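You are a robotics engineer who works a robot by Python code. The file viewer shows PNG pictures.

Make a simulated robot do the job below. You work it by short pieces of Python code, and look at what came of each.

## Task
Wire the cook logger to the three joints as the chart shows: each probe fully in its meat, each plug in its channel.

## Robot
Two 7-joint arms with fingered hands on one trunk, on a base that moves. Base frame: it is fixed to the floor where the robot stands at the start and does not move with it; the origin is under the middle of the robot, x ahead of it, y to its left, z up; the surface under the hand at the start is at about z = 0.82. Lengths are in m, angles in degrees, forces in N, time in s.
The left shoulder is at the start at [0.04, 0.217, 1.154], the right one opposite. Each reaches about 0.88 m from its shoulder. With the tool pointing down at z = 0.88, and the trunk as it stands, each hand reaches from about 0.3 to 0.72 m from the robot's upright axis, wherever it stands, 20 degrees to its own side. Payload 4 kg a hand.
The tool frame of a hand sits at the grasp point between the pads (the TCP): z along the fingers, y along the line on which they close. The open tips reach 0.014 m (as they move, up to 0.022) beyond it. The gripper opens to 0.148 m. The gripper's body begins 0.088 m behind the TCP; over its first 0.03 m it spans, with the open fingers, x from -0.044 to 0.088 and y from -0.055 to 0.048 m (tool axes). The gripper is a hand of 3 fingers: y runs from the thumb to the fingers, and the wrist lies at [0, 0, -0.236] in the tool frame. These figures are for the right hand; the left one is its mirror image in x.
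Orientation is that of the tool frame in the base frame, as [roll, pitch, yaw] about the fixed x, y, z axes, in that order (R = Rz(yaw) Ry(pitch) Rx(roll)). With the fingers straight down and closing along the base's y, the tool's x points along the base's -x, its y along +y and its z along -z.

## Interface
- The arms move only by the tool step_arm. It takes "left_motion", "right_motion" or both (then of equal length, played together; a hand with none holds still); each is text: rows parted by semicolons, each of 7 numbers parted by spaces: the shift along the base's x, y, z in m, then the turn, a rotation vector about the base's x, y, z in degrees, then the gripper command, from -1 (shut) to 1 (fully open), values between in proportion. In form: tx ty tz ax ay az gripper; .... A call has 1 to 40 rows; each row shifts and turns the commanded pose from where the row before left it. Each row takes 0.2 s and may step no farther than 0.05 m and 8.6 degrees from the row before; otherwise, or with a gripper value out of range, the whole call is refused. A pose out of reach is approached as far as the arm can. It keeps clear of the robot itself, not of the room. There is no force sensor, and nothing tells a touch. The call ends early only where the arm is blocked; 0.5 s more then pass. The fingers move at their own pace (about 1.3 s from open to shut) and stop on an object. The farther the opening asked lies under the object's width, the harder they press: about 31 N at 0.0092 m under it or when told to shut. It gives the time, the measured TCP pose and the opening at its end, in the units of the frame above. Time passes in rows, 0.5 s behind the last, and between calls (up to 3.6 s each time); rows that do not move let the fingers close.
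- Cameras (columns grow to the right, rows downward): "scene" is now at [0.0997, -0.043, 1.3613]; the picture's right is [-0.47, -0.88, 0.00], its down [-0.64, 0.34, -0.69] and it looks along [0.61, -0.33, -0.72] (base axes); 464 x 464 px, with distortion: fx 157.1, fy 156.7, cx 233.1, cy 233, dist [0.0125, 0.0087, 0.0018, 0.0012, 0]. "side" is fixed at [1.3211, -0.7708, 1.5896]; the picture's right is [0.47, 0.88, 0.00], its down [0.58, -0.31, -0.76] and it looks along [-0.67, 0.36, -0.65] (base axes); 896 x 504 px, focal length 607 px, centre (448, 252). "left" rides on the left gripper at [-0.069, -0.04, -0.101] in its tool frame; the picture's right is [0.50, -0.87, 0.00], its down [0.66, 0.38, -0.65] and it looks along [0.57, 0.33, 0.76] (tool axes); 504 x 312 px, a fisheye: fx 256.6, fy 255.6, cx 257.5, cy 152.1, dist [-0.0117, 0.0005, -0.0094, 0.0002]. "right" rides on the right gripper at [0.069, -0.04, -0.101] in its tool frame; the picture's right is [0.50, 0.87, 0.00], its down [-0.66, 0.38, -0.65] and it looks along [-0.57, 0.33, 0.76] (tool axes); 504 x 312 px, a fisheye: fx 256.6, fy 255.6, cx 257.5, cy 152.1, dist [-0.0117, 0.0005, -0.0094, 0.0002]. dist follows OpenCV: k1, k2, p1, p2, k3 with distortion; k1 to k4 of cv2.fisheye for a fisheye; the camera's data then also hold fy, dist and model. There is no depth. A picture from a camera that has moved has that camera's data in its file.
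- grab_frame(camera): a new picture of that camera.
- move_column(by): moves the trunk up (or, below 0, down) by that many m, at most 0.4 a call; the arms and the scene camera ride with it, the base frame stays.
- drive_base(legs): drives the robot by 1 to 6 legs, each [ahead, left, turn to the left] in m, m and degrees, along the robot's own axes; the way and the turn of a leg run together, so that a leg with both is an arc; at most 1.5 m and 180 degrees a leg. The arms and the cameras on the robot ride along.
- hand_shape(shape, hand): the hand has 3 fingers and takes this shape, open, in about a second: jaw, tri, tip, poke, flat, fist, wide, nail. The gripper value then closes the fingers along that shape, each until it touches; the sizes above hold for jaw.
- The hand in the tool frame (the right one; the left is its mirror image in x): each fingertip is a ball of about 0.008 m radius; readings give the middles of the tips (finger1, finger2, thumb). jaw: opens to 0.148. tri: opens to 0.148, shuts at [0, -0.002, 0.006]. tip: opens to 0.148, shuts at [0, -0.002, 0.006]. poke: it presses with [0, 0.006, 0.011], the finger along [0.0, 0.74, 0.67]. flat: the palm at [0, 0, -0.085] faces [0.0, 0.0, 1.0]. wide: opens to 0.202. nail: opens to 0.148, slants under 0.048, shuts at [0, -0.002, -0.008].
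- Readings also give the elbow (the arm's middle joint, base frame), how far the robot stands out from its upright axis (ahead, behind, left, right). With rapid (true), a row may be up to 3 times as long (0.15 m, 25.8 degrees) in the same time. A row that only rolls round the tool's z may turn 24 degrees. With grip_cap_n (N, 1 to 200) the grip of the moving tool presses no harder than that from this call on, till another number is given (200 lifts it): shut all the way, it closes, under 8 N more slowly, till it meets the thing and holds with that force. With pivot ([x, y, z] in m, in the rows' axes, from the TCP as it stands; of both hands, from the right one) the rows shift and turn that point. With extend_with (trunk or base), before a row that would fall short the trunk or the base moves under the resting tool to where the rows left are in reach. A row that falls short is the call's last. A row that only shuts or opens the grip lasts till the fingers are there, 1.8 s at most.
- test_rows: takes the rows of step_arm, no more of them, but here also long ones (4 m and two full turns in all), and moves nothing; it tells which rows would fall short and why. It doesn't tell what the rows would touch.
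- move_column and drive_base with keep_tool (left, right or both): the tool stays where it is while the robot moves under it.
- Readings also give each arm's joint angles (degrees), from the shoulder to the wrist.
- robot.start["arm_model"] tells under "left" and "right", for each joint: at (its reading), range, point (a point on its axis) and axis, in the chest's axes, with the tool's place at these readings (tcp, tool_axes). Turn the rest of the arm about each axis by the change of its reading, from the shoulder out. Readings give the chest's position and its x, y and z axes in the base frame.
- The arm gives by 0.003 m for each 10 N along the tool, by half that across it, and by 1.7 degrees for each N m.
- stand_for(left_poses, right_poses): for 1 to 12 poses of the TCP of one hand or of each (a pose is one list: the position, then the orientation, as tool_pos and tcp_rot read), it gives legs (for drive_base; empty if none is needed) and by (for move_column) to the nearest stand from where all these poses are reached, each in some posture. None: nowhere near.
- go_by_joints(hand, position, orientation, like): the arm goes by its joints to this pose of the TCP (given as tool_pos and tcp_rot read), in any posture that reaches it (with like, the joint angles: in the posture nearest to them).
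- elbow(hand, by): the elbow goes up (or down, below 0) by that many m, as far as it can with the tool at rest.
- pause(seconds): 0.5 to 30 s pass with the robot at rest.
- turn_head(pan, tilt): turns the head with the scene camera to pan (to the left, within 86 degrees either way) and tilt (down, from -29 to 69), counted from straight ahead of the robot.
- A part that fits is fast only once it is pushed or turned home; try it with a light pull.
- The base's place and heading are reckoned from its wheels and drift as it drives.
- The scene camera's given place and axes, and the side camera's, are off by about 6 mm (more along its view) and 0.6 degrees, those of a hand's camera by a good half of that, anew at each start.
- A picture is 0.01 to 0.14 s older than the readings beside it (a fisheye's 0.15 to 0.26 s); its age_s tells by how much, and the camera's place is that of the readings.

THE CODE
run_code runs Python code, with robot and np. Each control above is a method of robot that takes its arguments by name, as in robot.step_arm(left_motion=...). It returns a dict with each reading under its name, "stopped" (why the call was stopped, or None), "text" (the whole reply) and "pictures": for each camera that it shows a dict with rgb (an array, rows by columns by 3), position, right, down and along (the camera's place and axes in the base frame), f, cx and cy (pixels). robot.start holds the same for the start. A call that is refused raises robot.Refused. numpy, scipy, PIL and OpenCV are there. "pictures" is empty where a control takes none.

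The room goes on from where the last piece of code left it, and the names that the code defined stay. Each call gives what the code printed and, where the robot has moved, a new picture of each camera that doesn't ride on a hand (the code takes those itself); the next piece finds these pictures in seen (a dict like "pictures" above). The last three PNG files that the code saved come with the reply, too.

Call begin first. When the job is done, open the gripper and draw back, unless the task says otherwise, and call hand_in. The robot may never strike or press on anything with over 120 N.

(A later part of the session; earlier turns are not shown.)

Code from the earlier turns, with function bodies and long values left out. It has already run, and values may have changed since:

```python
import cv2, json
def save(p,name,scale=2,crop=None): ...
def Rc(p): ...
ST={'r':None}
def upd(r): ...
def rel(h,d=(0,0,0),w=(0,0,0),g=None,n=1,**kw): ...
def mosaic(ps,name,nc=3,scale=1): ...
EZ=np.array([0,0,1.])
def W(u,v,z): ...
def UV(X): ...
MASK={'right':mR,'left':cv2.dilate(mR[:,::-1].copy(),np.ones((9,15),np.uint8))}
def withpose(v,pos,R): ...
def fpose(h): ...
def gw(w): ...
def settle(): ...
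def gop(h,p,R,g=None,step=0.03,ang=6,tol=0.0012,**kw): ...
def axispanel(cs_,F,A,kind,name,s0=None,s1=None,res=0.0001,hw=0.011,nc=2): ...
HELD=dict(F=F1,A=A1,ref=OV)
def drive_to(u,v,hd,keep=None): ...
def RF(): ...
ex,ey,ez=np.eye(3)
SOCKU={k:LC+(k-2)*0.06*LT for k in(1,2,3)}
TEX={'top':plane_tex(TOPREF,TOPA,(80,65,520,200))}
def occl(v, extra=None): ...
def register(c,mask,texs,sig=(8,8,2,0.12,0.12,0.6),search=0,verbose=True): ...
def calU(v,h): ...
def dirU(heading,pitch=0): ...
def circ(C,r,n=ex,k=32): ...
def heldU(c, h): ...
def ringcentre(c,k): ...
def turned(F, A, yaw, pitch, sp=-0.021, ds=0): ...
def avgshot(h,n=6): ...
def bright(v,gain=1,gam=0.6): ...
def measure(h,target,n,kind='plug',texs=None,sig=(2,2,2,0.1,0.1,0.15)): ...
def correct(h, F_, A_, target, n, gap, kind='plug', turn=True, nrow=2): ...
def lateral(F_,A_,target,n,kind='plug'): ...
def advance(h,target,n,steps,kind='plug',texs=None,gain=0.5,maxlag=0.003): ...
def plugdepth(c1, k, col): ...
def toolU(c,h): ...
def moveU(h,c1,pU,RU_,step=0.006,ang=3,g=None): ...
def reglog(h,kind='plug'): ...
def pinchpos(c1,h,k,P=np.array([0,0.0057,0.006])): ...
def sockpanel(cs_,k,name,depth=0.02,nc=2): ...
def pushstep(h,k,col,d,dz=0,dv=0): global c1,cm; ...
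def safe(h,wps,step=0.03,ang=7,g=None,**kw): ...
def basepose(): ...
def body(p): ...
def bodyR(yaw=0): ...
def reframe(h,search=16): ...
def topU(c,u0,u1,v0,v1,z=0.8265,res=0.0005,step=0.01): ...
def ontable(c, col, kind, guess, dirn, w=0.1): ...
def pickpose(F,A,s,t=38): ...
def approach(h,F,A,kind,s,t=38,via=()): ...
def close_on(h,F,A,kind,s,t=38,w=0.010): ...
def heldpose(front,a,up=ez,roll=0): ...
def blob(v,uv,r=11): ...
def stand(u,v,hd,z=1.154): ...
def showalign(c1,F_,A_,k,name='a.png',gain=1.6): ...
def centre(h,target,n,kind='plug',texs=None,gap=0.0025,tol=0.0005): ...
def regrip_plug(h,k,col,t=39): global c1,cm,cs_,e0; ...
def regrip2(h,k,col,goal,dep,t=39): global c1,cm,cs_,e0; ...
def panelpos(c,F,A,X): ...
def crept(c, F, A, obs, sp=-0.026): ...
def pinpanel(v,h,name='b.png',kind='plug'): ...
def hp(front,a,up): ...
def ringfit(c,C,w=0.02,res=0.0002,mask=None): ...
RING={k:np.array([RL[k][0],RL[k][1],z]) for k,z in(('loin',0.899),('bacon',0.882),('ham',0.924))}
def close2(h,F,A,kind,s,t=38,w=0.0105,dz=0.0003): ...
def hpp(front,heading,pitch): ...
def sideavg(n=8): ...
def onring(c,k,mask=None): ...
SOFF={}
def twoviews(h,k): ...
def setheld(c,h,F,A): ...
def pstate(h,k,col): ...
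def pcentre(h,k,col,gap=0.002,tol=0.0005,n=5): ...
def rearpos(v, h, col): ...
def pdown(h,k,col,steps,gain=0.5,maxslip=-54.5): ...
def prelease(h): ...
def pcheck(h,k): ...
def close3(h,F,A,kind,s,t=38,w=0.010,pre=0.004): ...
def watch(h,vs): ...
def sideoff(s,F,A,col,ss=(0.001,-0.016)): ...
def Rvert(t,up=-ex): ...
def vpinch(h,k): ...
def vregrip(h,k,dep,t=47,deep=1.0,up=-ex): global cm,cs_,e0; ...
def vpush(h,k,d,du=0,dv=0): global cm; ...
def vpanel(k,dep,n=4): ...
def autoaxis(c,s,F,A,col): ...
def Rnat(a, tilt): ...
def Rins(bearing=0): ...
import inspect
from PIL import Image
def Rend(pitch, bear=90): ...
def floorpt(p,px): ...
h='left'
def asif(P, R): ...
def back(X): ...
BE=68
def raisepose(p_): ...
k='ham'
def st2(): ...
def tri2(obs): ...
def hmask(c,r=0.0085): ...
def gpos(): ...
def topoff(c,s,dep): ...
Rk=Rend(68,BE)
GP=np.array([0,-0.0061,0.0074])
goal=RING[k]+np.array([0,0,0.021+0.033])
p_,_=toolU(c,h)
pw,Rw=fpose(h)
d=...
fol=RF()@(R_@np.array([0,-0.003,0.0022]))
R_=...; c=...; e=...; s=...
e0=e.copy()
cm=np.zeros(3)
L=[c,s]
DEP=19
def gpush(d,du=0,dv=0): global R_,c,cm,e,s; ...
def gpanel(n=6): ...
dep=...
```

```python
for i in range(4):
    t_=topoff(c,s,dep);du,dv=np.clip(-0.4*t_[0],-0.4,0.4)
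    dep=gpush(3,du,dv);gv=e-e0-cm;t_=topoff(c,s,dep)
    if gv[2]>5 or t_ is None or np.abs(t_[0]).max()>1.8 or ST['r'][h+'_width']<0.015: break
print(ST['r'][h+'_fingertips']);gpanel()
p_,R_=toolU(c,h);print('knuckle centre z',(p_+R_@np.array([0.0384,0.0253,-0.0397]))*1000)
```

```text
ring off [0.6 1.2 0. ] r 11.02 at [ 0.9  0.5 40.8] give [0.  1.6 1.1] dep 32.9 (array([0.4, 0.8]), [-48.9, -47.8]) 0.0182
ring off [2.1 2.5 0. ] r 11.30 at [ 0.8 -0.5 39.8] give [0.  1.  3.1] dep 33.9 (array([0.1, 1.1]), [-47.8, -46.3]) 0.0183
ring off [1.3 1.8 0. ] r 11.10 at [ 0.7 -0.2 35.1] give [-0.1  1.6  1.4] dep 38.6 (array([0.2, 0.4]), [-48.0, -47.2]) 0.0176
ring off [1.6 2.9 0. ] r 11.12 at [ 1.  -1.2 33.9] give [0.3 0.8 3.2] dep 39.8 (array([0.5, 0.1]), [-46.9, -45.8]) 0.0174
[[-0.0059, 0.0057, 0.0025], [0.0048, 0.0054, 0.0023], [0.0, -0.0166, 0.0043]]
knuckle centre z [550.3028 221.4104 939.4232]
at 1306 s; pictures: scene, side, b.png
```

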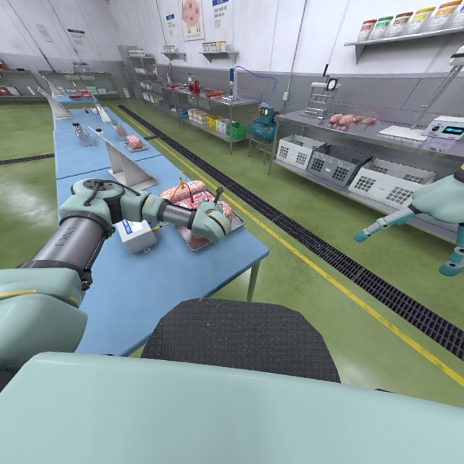

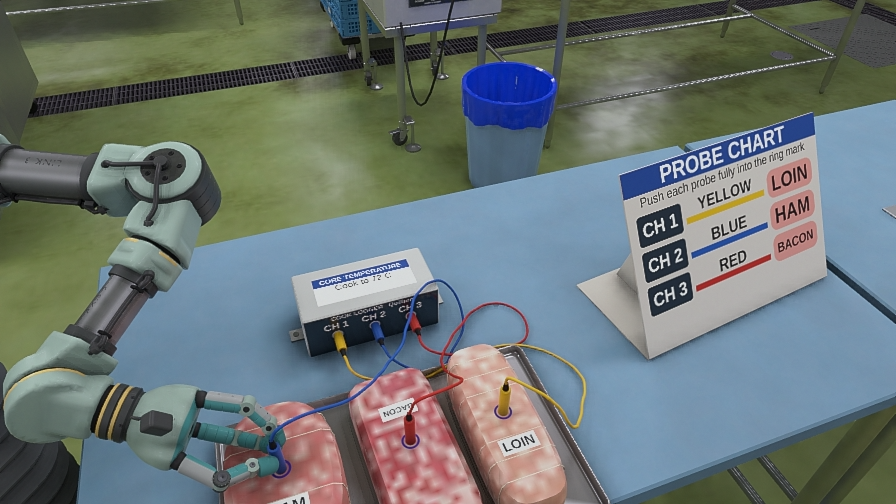

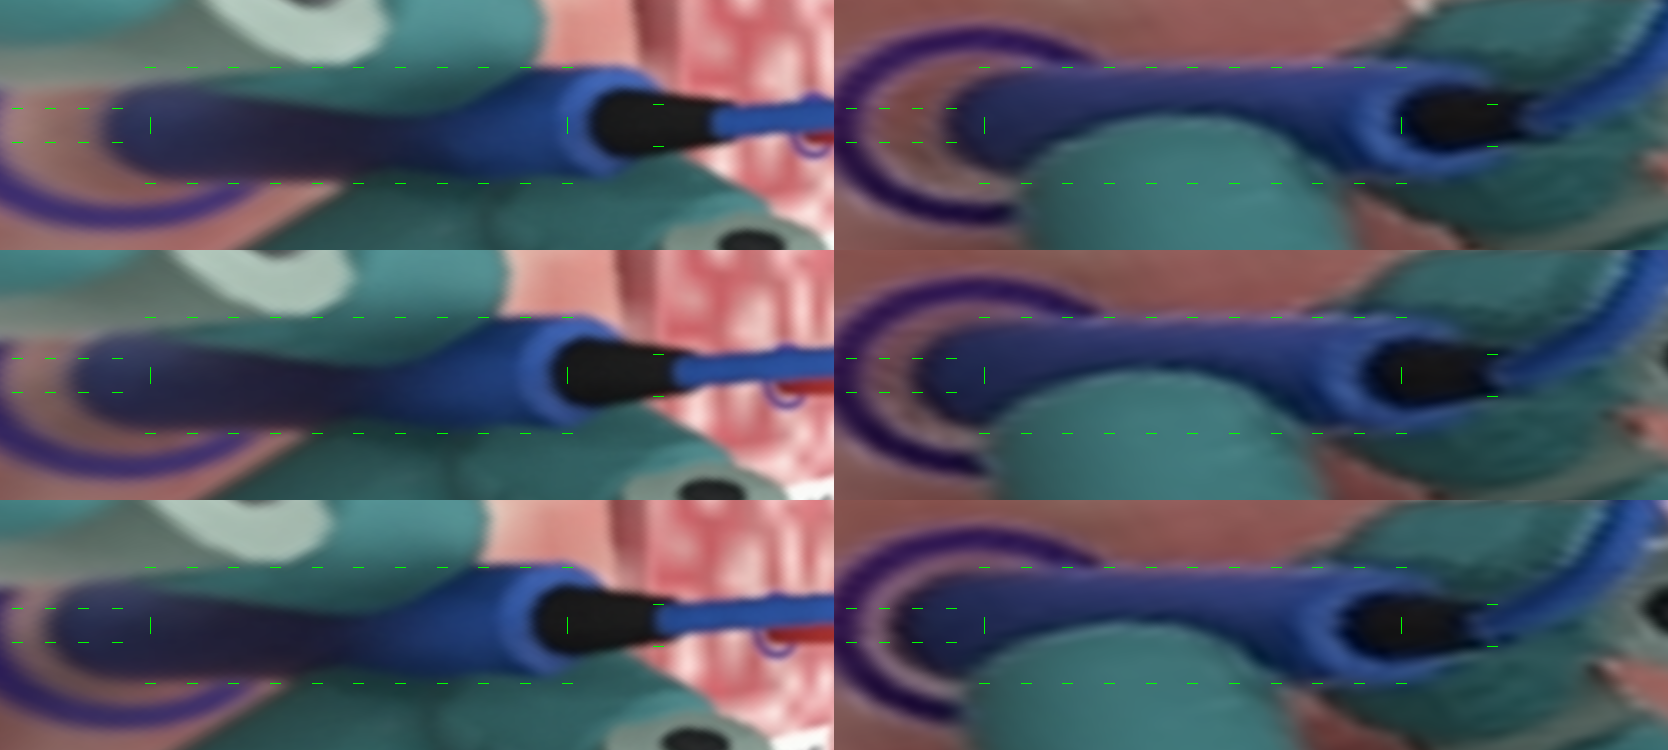

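```python
for i in range(2):
    dep=gpush(1.7);gv=e-e0-cm
    if gv[2]>5.5: break
print(ST['r'][h+'_fingertips']);gpanel()
```

```text
ring off [1.8 3.2 0. ] r 11.33 at [ 0.9 -1.6 33.9] give [0.2 0.4 4.9] dep 39.8 (array([0.4, 0. ]), [-46.5, -46.0]) 0.0175
ring off [1.6 1.9 0. ] r 11.14 at [ 0.6 -0.8 32.6] give [-0.   1.2  5.3] dep 41.1 (array([ 0.3, -0. ]), [-47.7, -47.1]) 0.0175
[[-0.0075, 0.0063, 0.0016], [0.0048, 0.0054, 0.0023], [-0.0003, -0.0168, 0.0048]]
at 1309 s; pictures: scene, side, b.png
```

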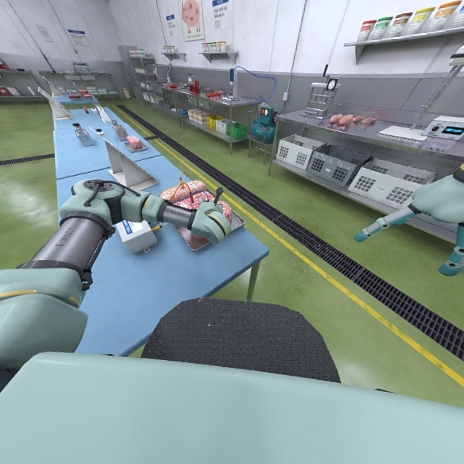

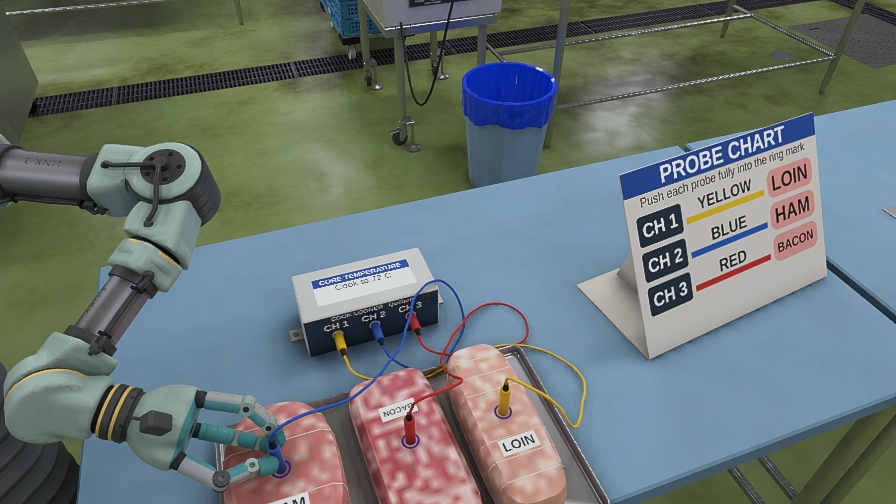

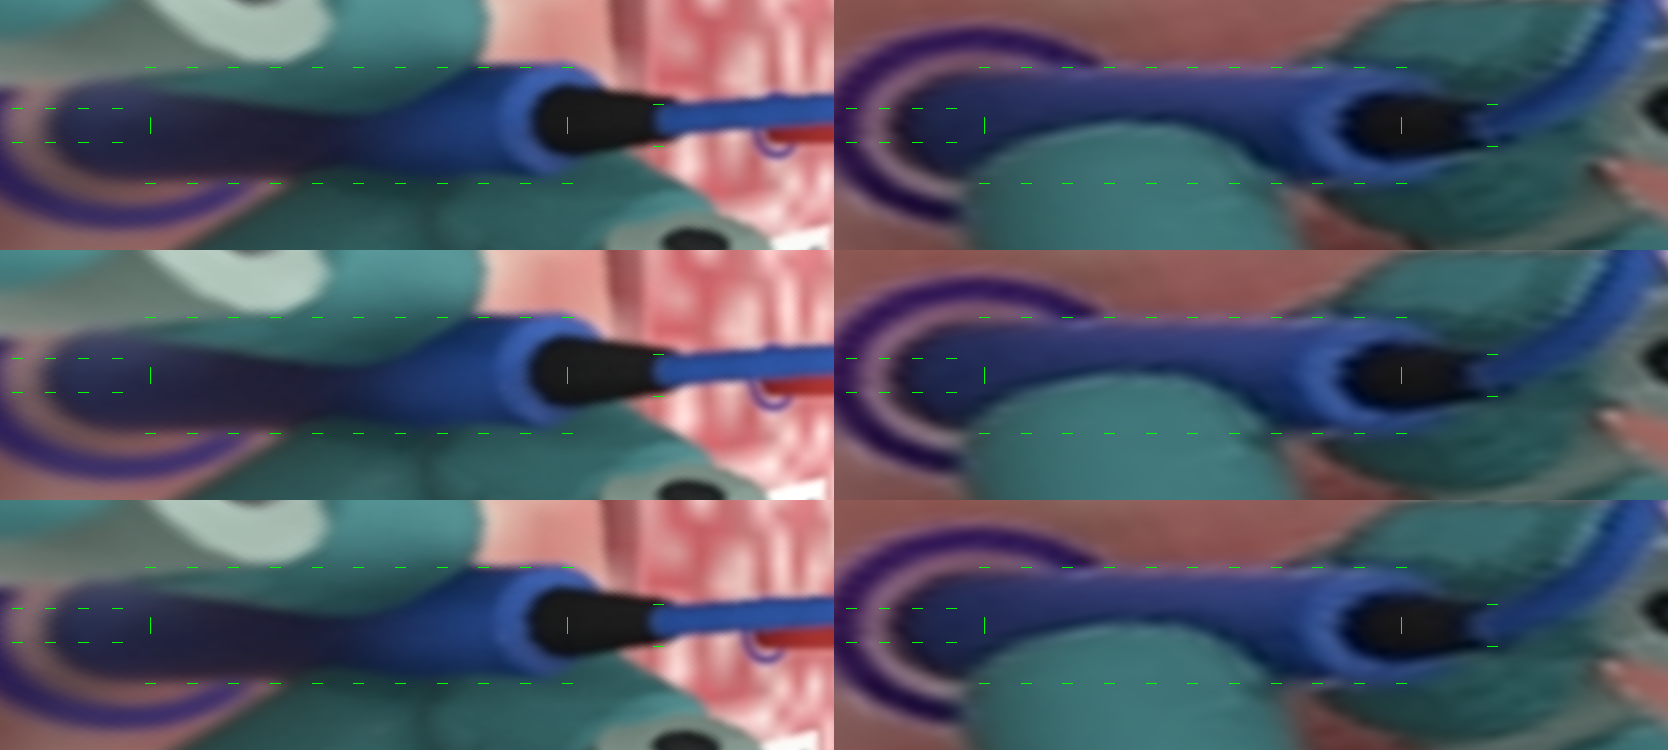

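```python
rel(h,(0,0,0.004),n=3);settle()
rel(h,-0.5*fol,n=2,g=gw(0.024));settle()
rel(h,-0.2*fol+0.005*EZ,n=3,g=gw(0.036));settle()
bk=-(RF()@dirU(BE))
rel(h,0.02*bk+0.004*EZ,n=4);rel(h,0.03*bk+0.01*EZ,n=4);settle()
e,c,s,R_=gpos();print(e.round(1),topoff(c,s,40))
axispanel([c,s],RING[k],-ez,'probe','b.png',nc=1,hw=0.016,s1=0.02,s0=-0.07);save(c,'a.png',3)
```

```text
ring off [1.5 1.  0. ] r 10.72 [-19.6 -47.2  50.5] (array([ 0.4291, -0.0194]), [np.float64(-48.2), np.float64(-46.8)])
at 1317 s; pictures: scene, side, b.png, a.png
```

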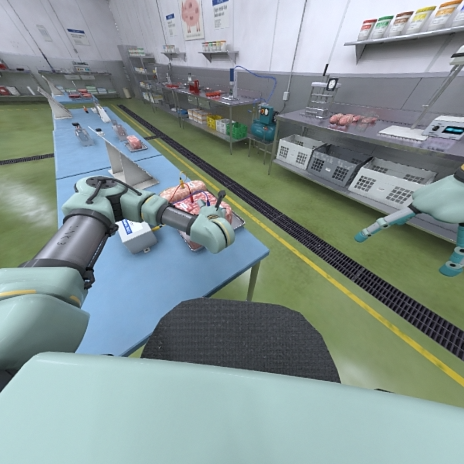

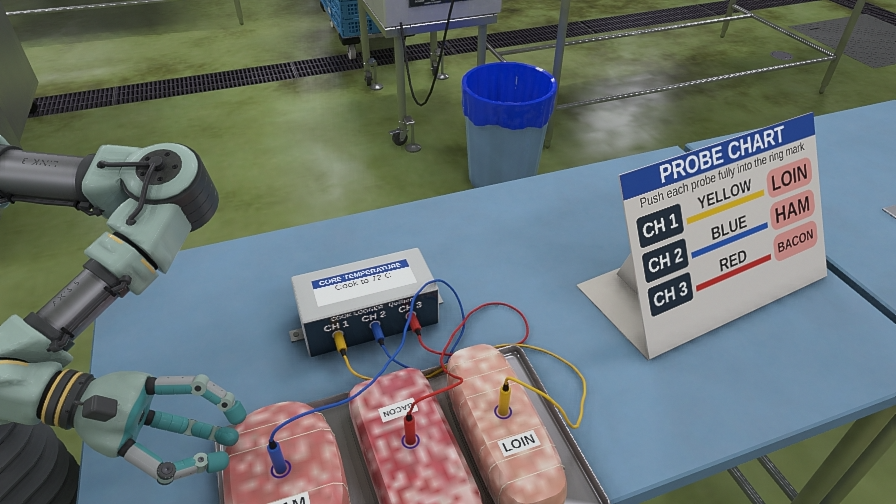

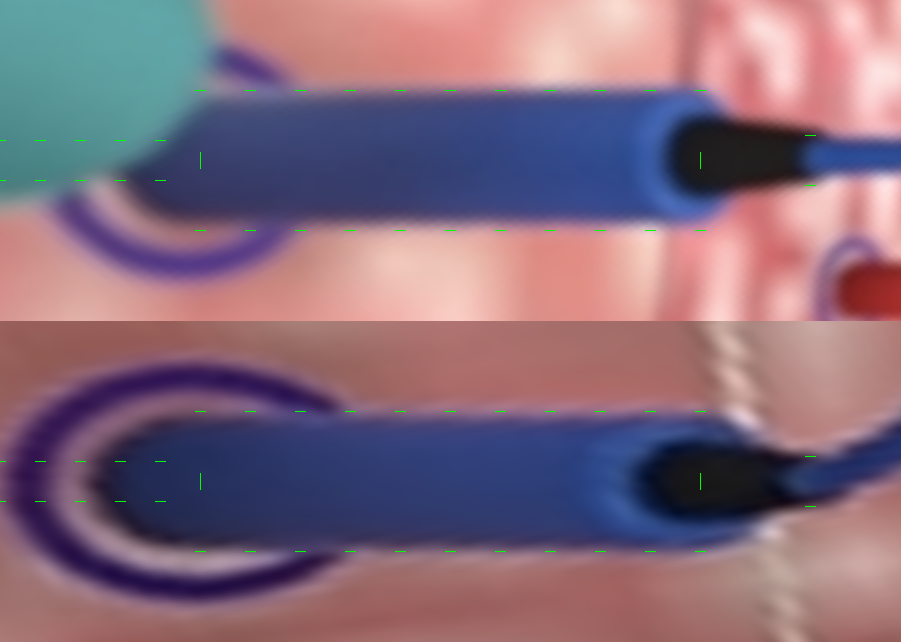

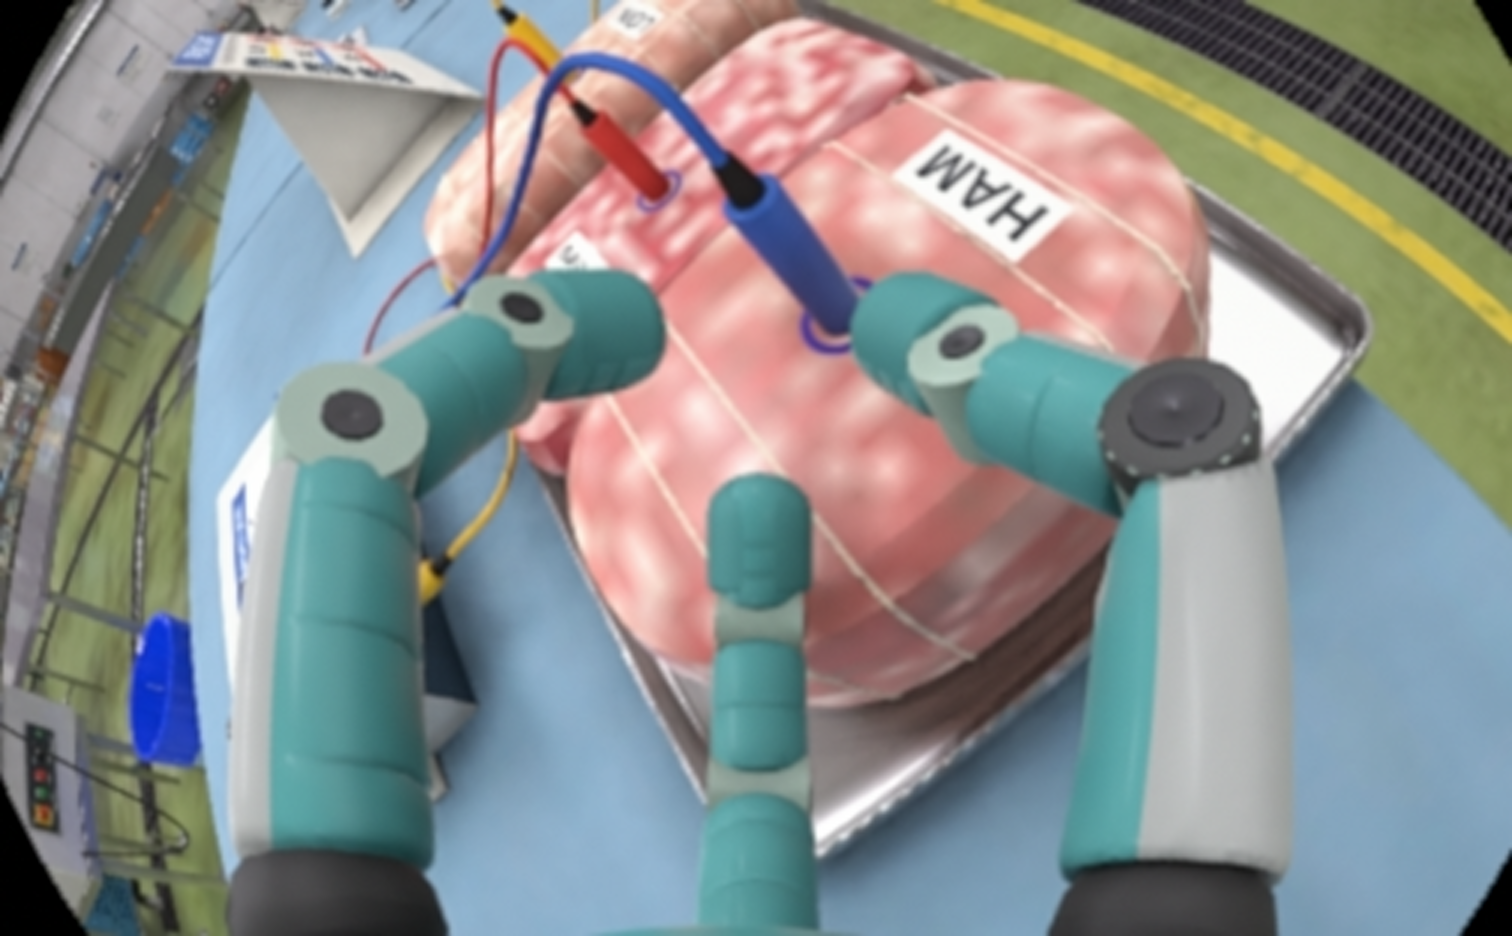

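```python
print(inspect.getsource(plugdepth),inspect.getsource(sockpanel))
HELD['hand']=None
ok=safe(h,[(W(0.565,0.195,1.05),RF()@Rend(62,BE))],g=gw(0.036))
ok=ok and safe(h,[(W(0.50,0.20,1.06),RF()@Rend(50,80))],g=1.0)
ok=ok and safe(h,[(W(0.43,0.28,1.02),RF()@Rend(45,85))],g=1.0)
settle();v=avgshot(h,4);save(v,'a.png',3)
s=sideavg();save(s,'b.png',4,crop=(210,230,610,504))
```

```text
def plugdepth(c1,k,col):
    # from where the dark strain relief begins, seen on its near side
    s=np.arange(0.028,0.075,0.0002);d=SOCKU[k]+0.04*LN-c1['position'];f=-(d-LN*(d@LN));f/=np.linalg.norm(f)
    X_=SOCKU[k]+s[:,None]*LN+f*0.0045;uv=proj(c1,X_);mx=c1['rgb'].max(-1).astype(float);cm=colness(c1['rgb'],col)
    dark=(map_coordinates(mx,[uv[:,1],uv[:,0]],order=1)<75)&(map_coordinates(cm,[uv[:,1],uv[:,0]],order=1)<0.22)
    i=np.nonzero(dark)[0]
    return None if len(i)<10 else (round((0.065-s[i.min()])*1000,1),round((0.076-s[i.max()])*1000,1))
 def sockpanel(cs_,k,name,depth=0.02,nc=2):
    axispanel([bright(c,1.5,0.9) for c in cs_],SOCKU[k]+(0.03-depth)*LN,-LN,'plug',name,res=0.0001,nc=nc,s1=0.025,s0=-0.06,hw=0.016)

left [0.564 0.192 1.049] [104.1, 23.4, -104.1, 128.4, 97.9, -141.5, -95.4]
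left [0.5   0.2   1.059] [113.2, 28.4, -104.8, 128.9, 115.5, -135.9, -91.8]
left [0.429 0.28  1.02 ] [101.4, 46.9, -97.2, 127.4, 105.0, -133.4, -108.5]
at 1322 s; pictures: scene, side, a.png, b.png
```

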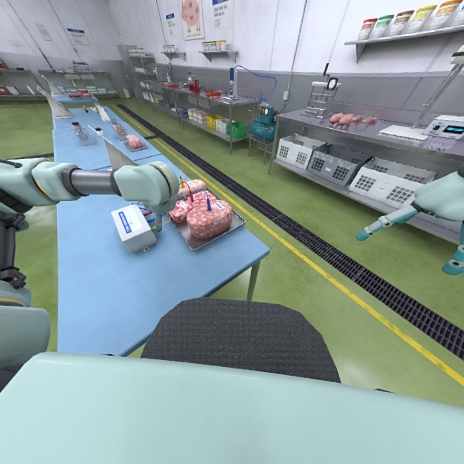

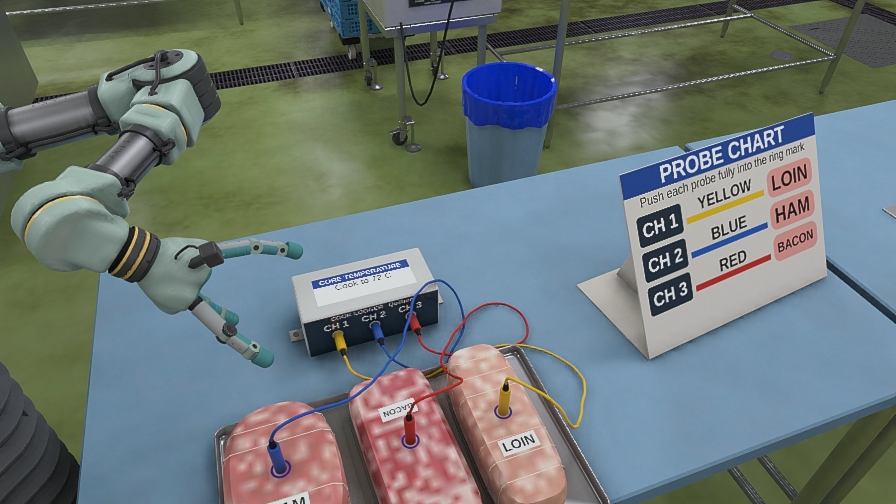

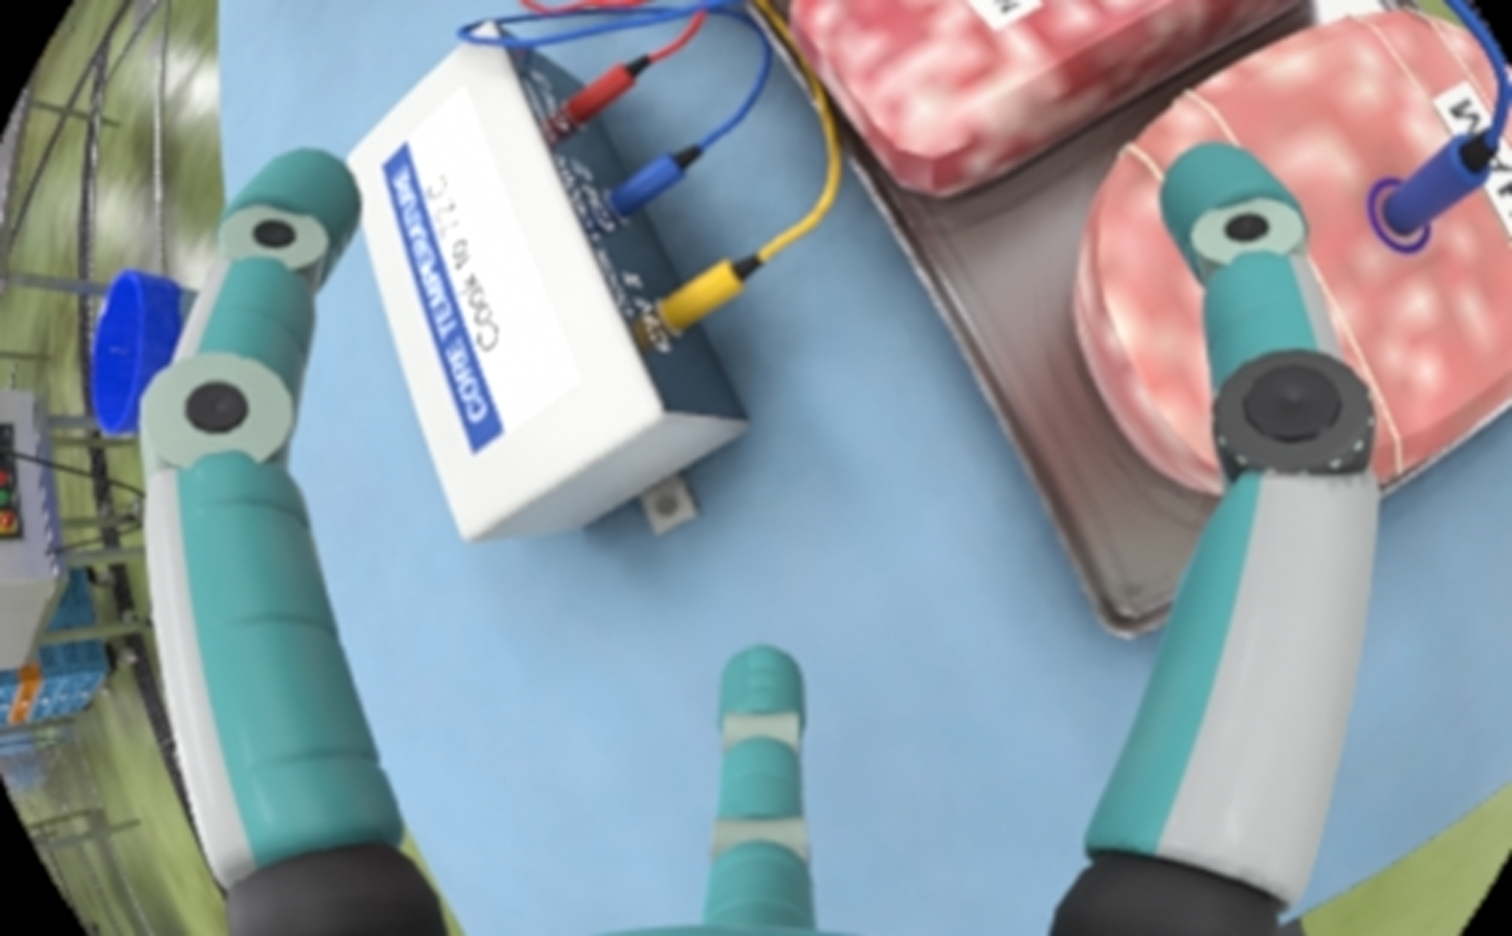

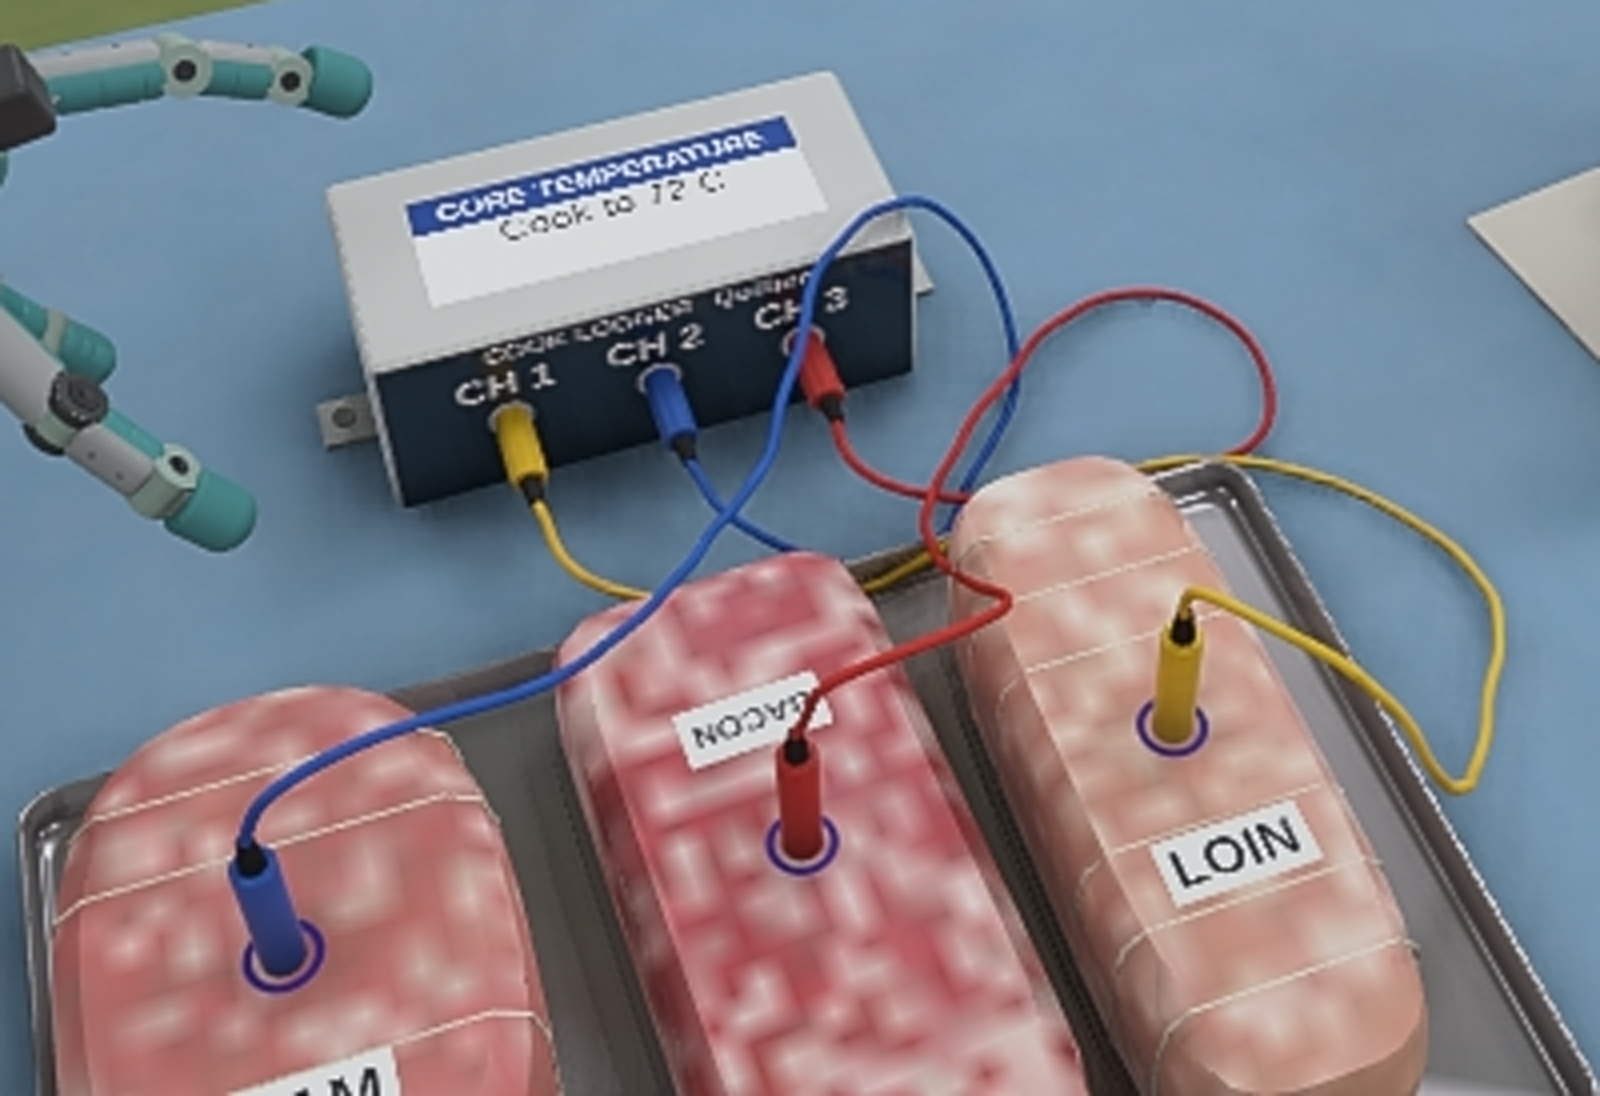

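```python
c=calU(v,h);c1,x=register(c,np.maximum(occl(v),MASK[h]),[TEX['top']],search=8)
keys=list(SOCKU.keys()) if isinstance(SOCKU,dict) else list(range(len(SOCKU)));print(keys,SOCKU)
ims=[]
for kk,col in zip(keys,('yellow','blue','red')):
    print(kk,col,'hand',plugdepth(c1,kk,col),'side',plugdepth(s,kk,col))
    sockpanel([c1],kk,'t.png',depth=0.03,nc=1);ims.append(np.array(Image.open('t.png')))
mosaic(ims,'a.png',1)
ims=[]
for kk in('loin','ham','bacon'):
    s_=withpose(s,s['position']-SOFF[kk]/1000,Rc(s));axispanel([s_],RING[kk],-ez,'probe','t.png',nc=1,hw=0.014,s1=0.022,s0=-0.07);ims.append(np.array(Image.open('t.png')))
mosaic(ims,'b.png',1)
```

```text
reg [-0.42 -0.2  -0.05  0.03  0.    0.02] ncc 0.978 [7152]
[1, 2, 3] {1: array([0.3596, 0.3753, 0.86  ]), 2: array([0.359 , 0.4353, 0.86  ]), 3: array([0.3584, 0.4953, 0.86  ])}
1 yellow hand (np.float64(28.2), np.float64(31.0)) side (np.float64(27.4), np.float64(30.2))
2 blue hand (np.float64(28.4), np.float64(31.6)) side (np.float64(27.8), np.float64(30.2))
3 red hand (np.float64(28.4), np.float64(30.8)) side (np.float64(27.2), np.float64(30.0))
at 1322 s; pictures: a.png, t.png, b.png
```

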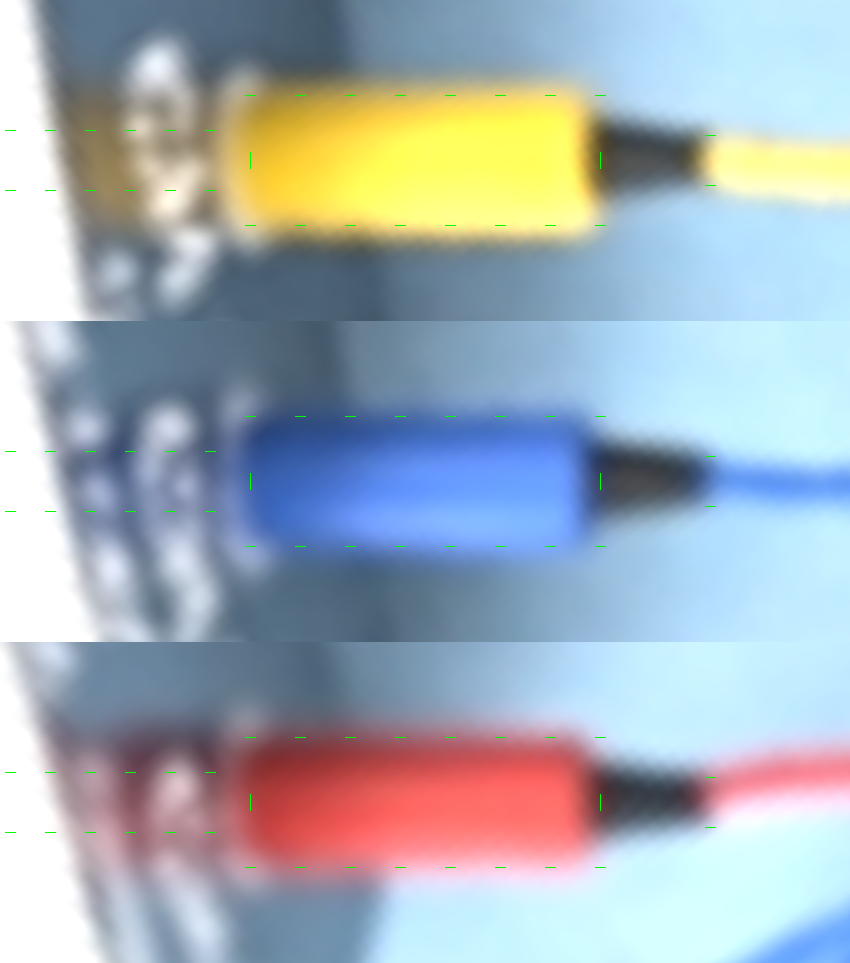

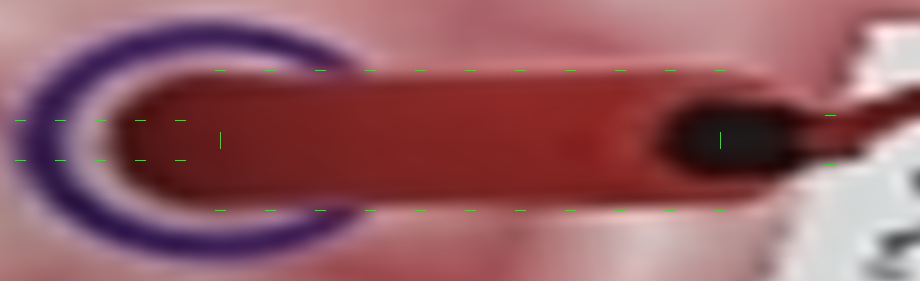

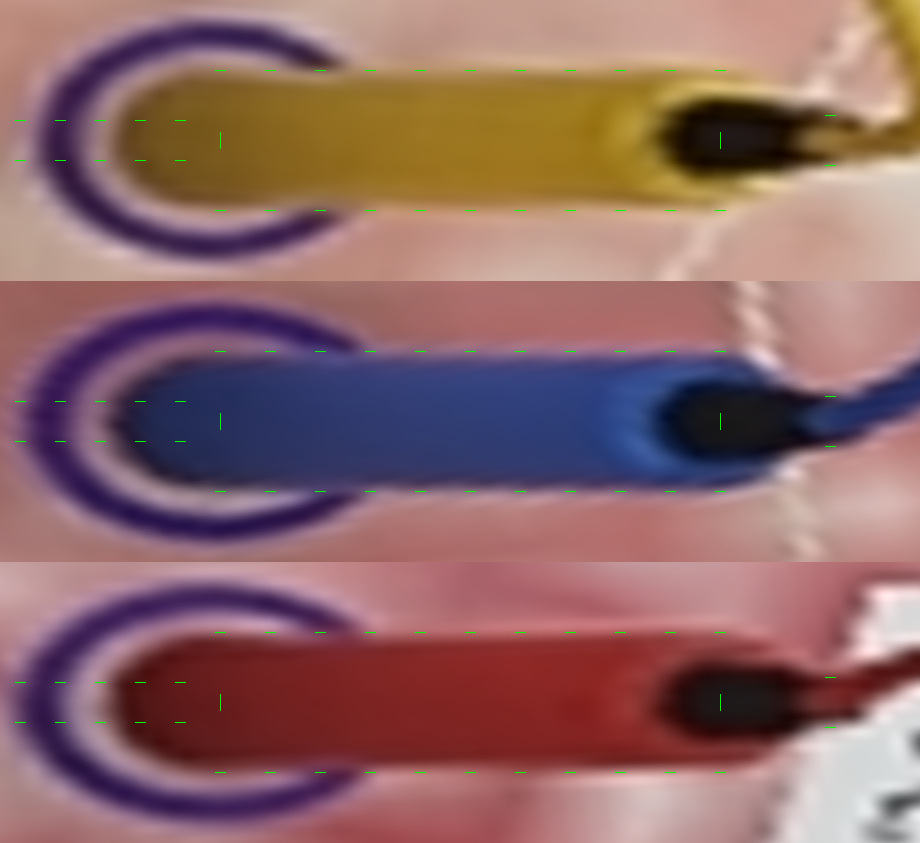

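```python
print(safe(h,[(W(0.47,0.20,1.10),RF()@Rend(35,85)),(W(0.53,0.12,1.13),RF()@Rend(20,85))],g=1.0))
drive_to(0.27,-0.50,48)
s1=sideavg();upd(robot.pause(seconds=8));s2=sideavg()
d=np.abs(cv2.GaussianBlur(s2['rgb'].astype(float)-s['rgb'].astype(float),(0,0),1)).max(-1)
print('change at the plugs and probes since the check:',d[300:360,325:430].max().round(1),d[370:490,265:520].max().round(1))
print(ST['r']['left_width'],ST['r']['right_width'],UV(ST['r']['left_tool_pos']).round(2),UV(ST['r']['right_tool_pos']).round(2))
save(s2,'a.png',2)
```

```text
left [0.531 0.119 1.129] [121.0, 23.4, -93.4, 105.9, 145.9, -125.2, -109.1]
True
base (array([ 0.2691, -0.5002]), np.float64(48.13917271595422)) R [ 0.79  -0.468  1.081] [127.3, 68.7, -103.6, 116.4, -115.2, 129.2, 32.5] L [ 0.503 -0.079  1.13 ]
change at the plugs and probes since the check: 14.1 21.5
0.1469 0.1468 [ 0.5  -0.08  1.13] [ 0.79 -0.47  1.08]
at 1335 s; pictures: scene, side, a.png
```

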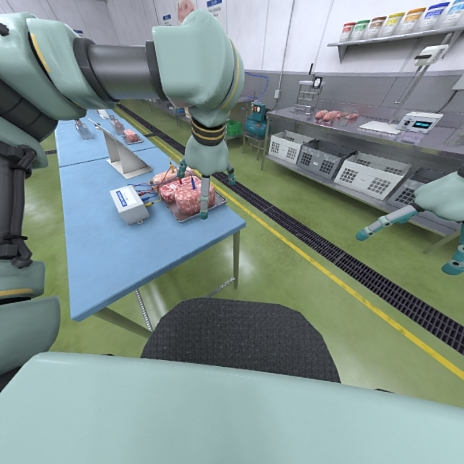

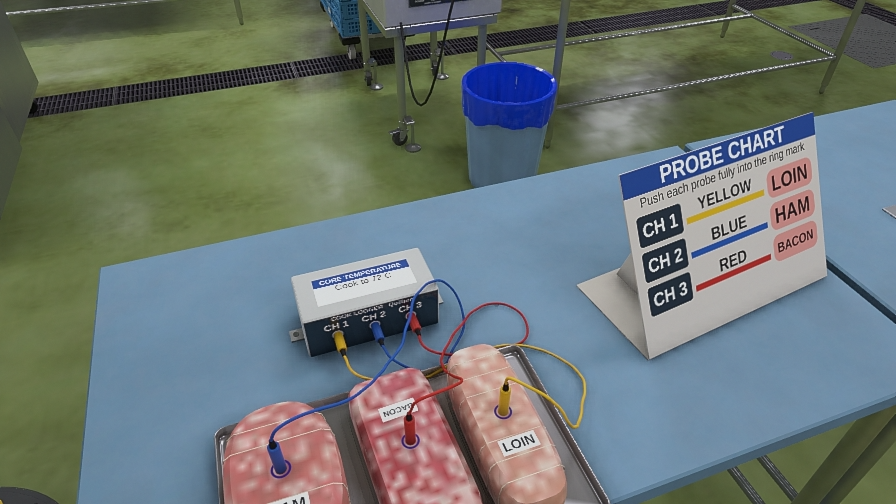

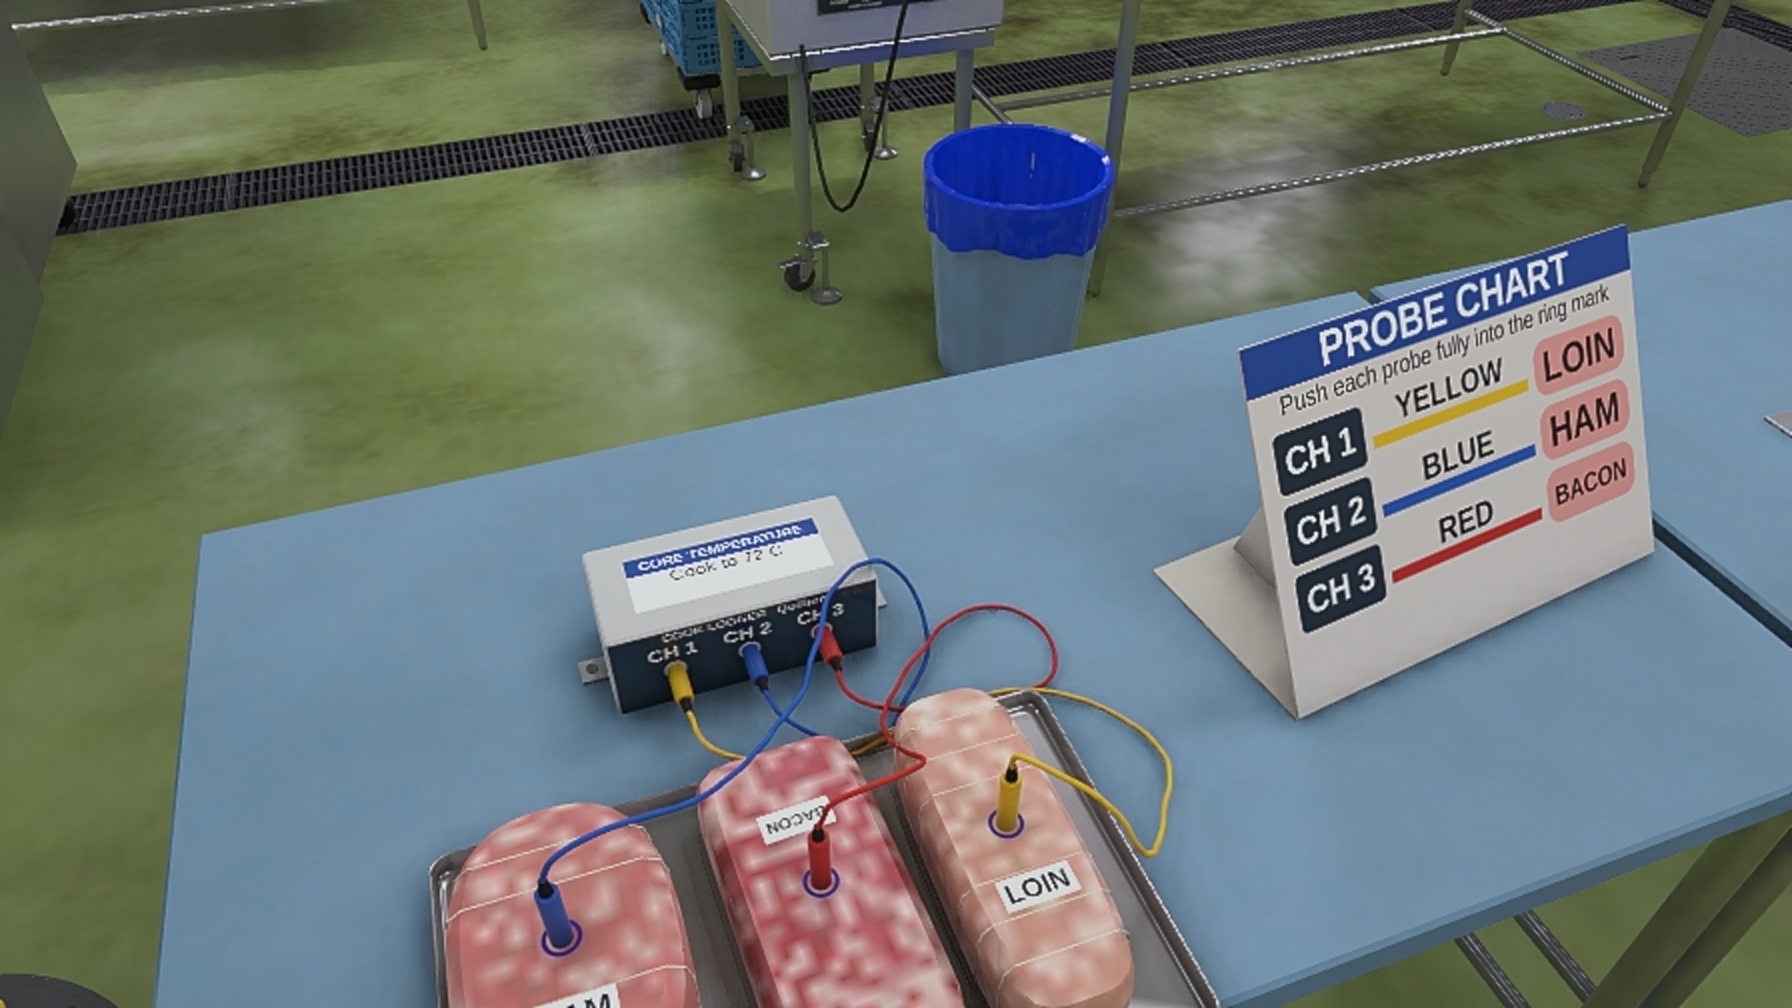

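```python
print('mean brightness',s['rgb'][300:490,265:520].mean().round(1),s2['rgb'][300:490,265:520].mean().round(1))
for kk,col in zip(keys,('yellow','blue','red')): print(kk,col,plugdepth(s,kk,col),plugdepth(s2,kk,col))
ims=[]
for kk in('loin','ham','bacon'):
    for sx in(s,s2):
        s_=withpose(sx,sx['position']-SOFF[kk]/1000,Rc(sx));axispanel([s_],RING[kk],-ez,'probe','b.png',nc=1,hw=0.014,s1=0.022,s0=-0.07,res=0.00012);ims.append(np.array(Image.open('b.png')))
mosaic(ims,'b.png',2)
```

```text
mean brightness 120.2 119.3
1 yellow (np.float64(27.4), np.float64(30.2)) (np.float64(27.2), np.float64(30.0))
2 blue (np.float64(27.8), np.float64(30.2)) (np.float64(27.6), np.float64(30.4))
3 red (np.float64(27.2), np.float64(30.0)) (np.float64(27.0), np.float64(30.0))
at 1335 s; pictures: b.png
```

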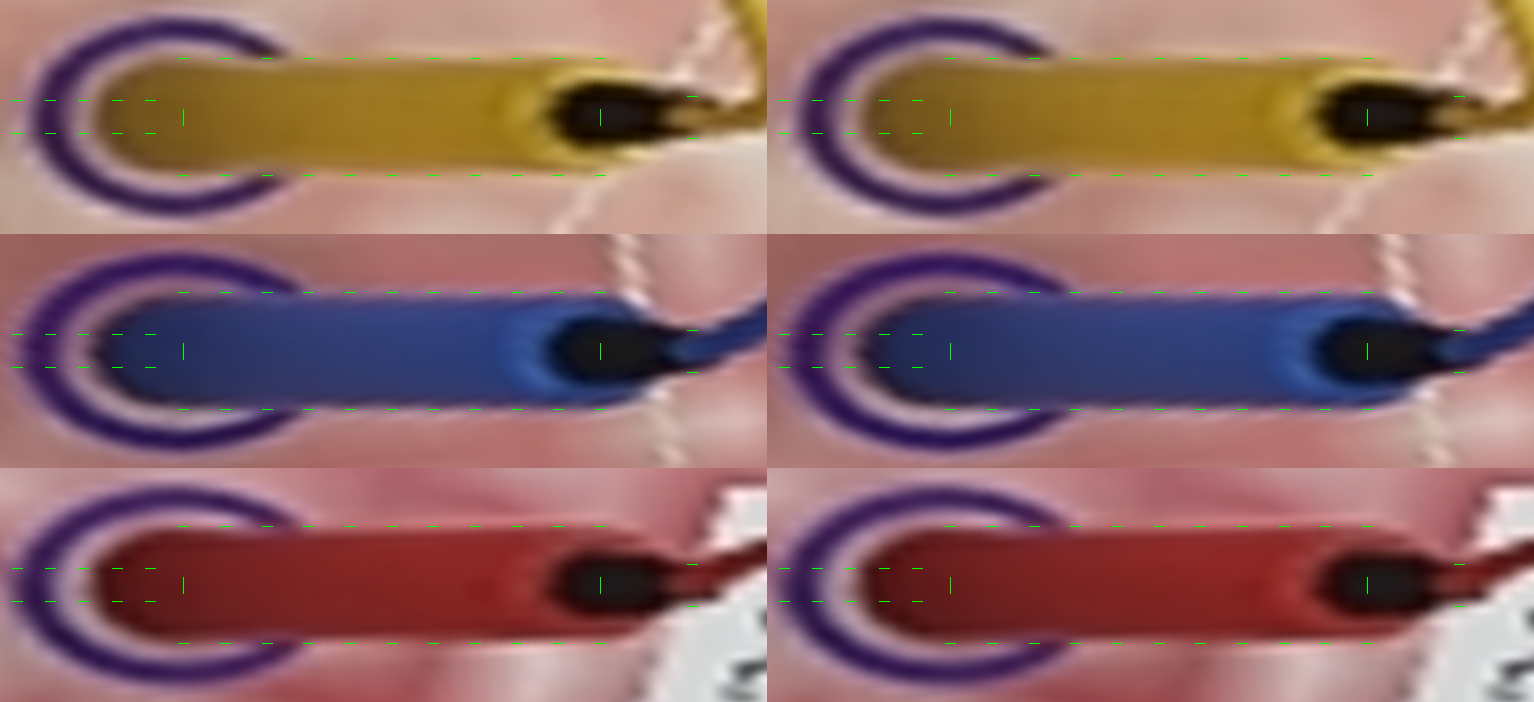

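Request:
hand_in()

```text
Handed in.
```

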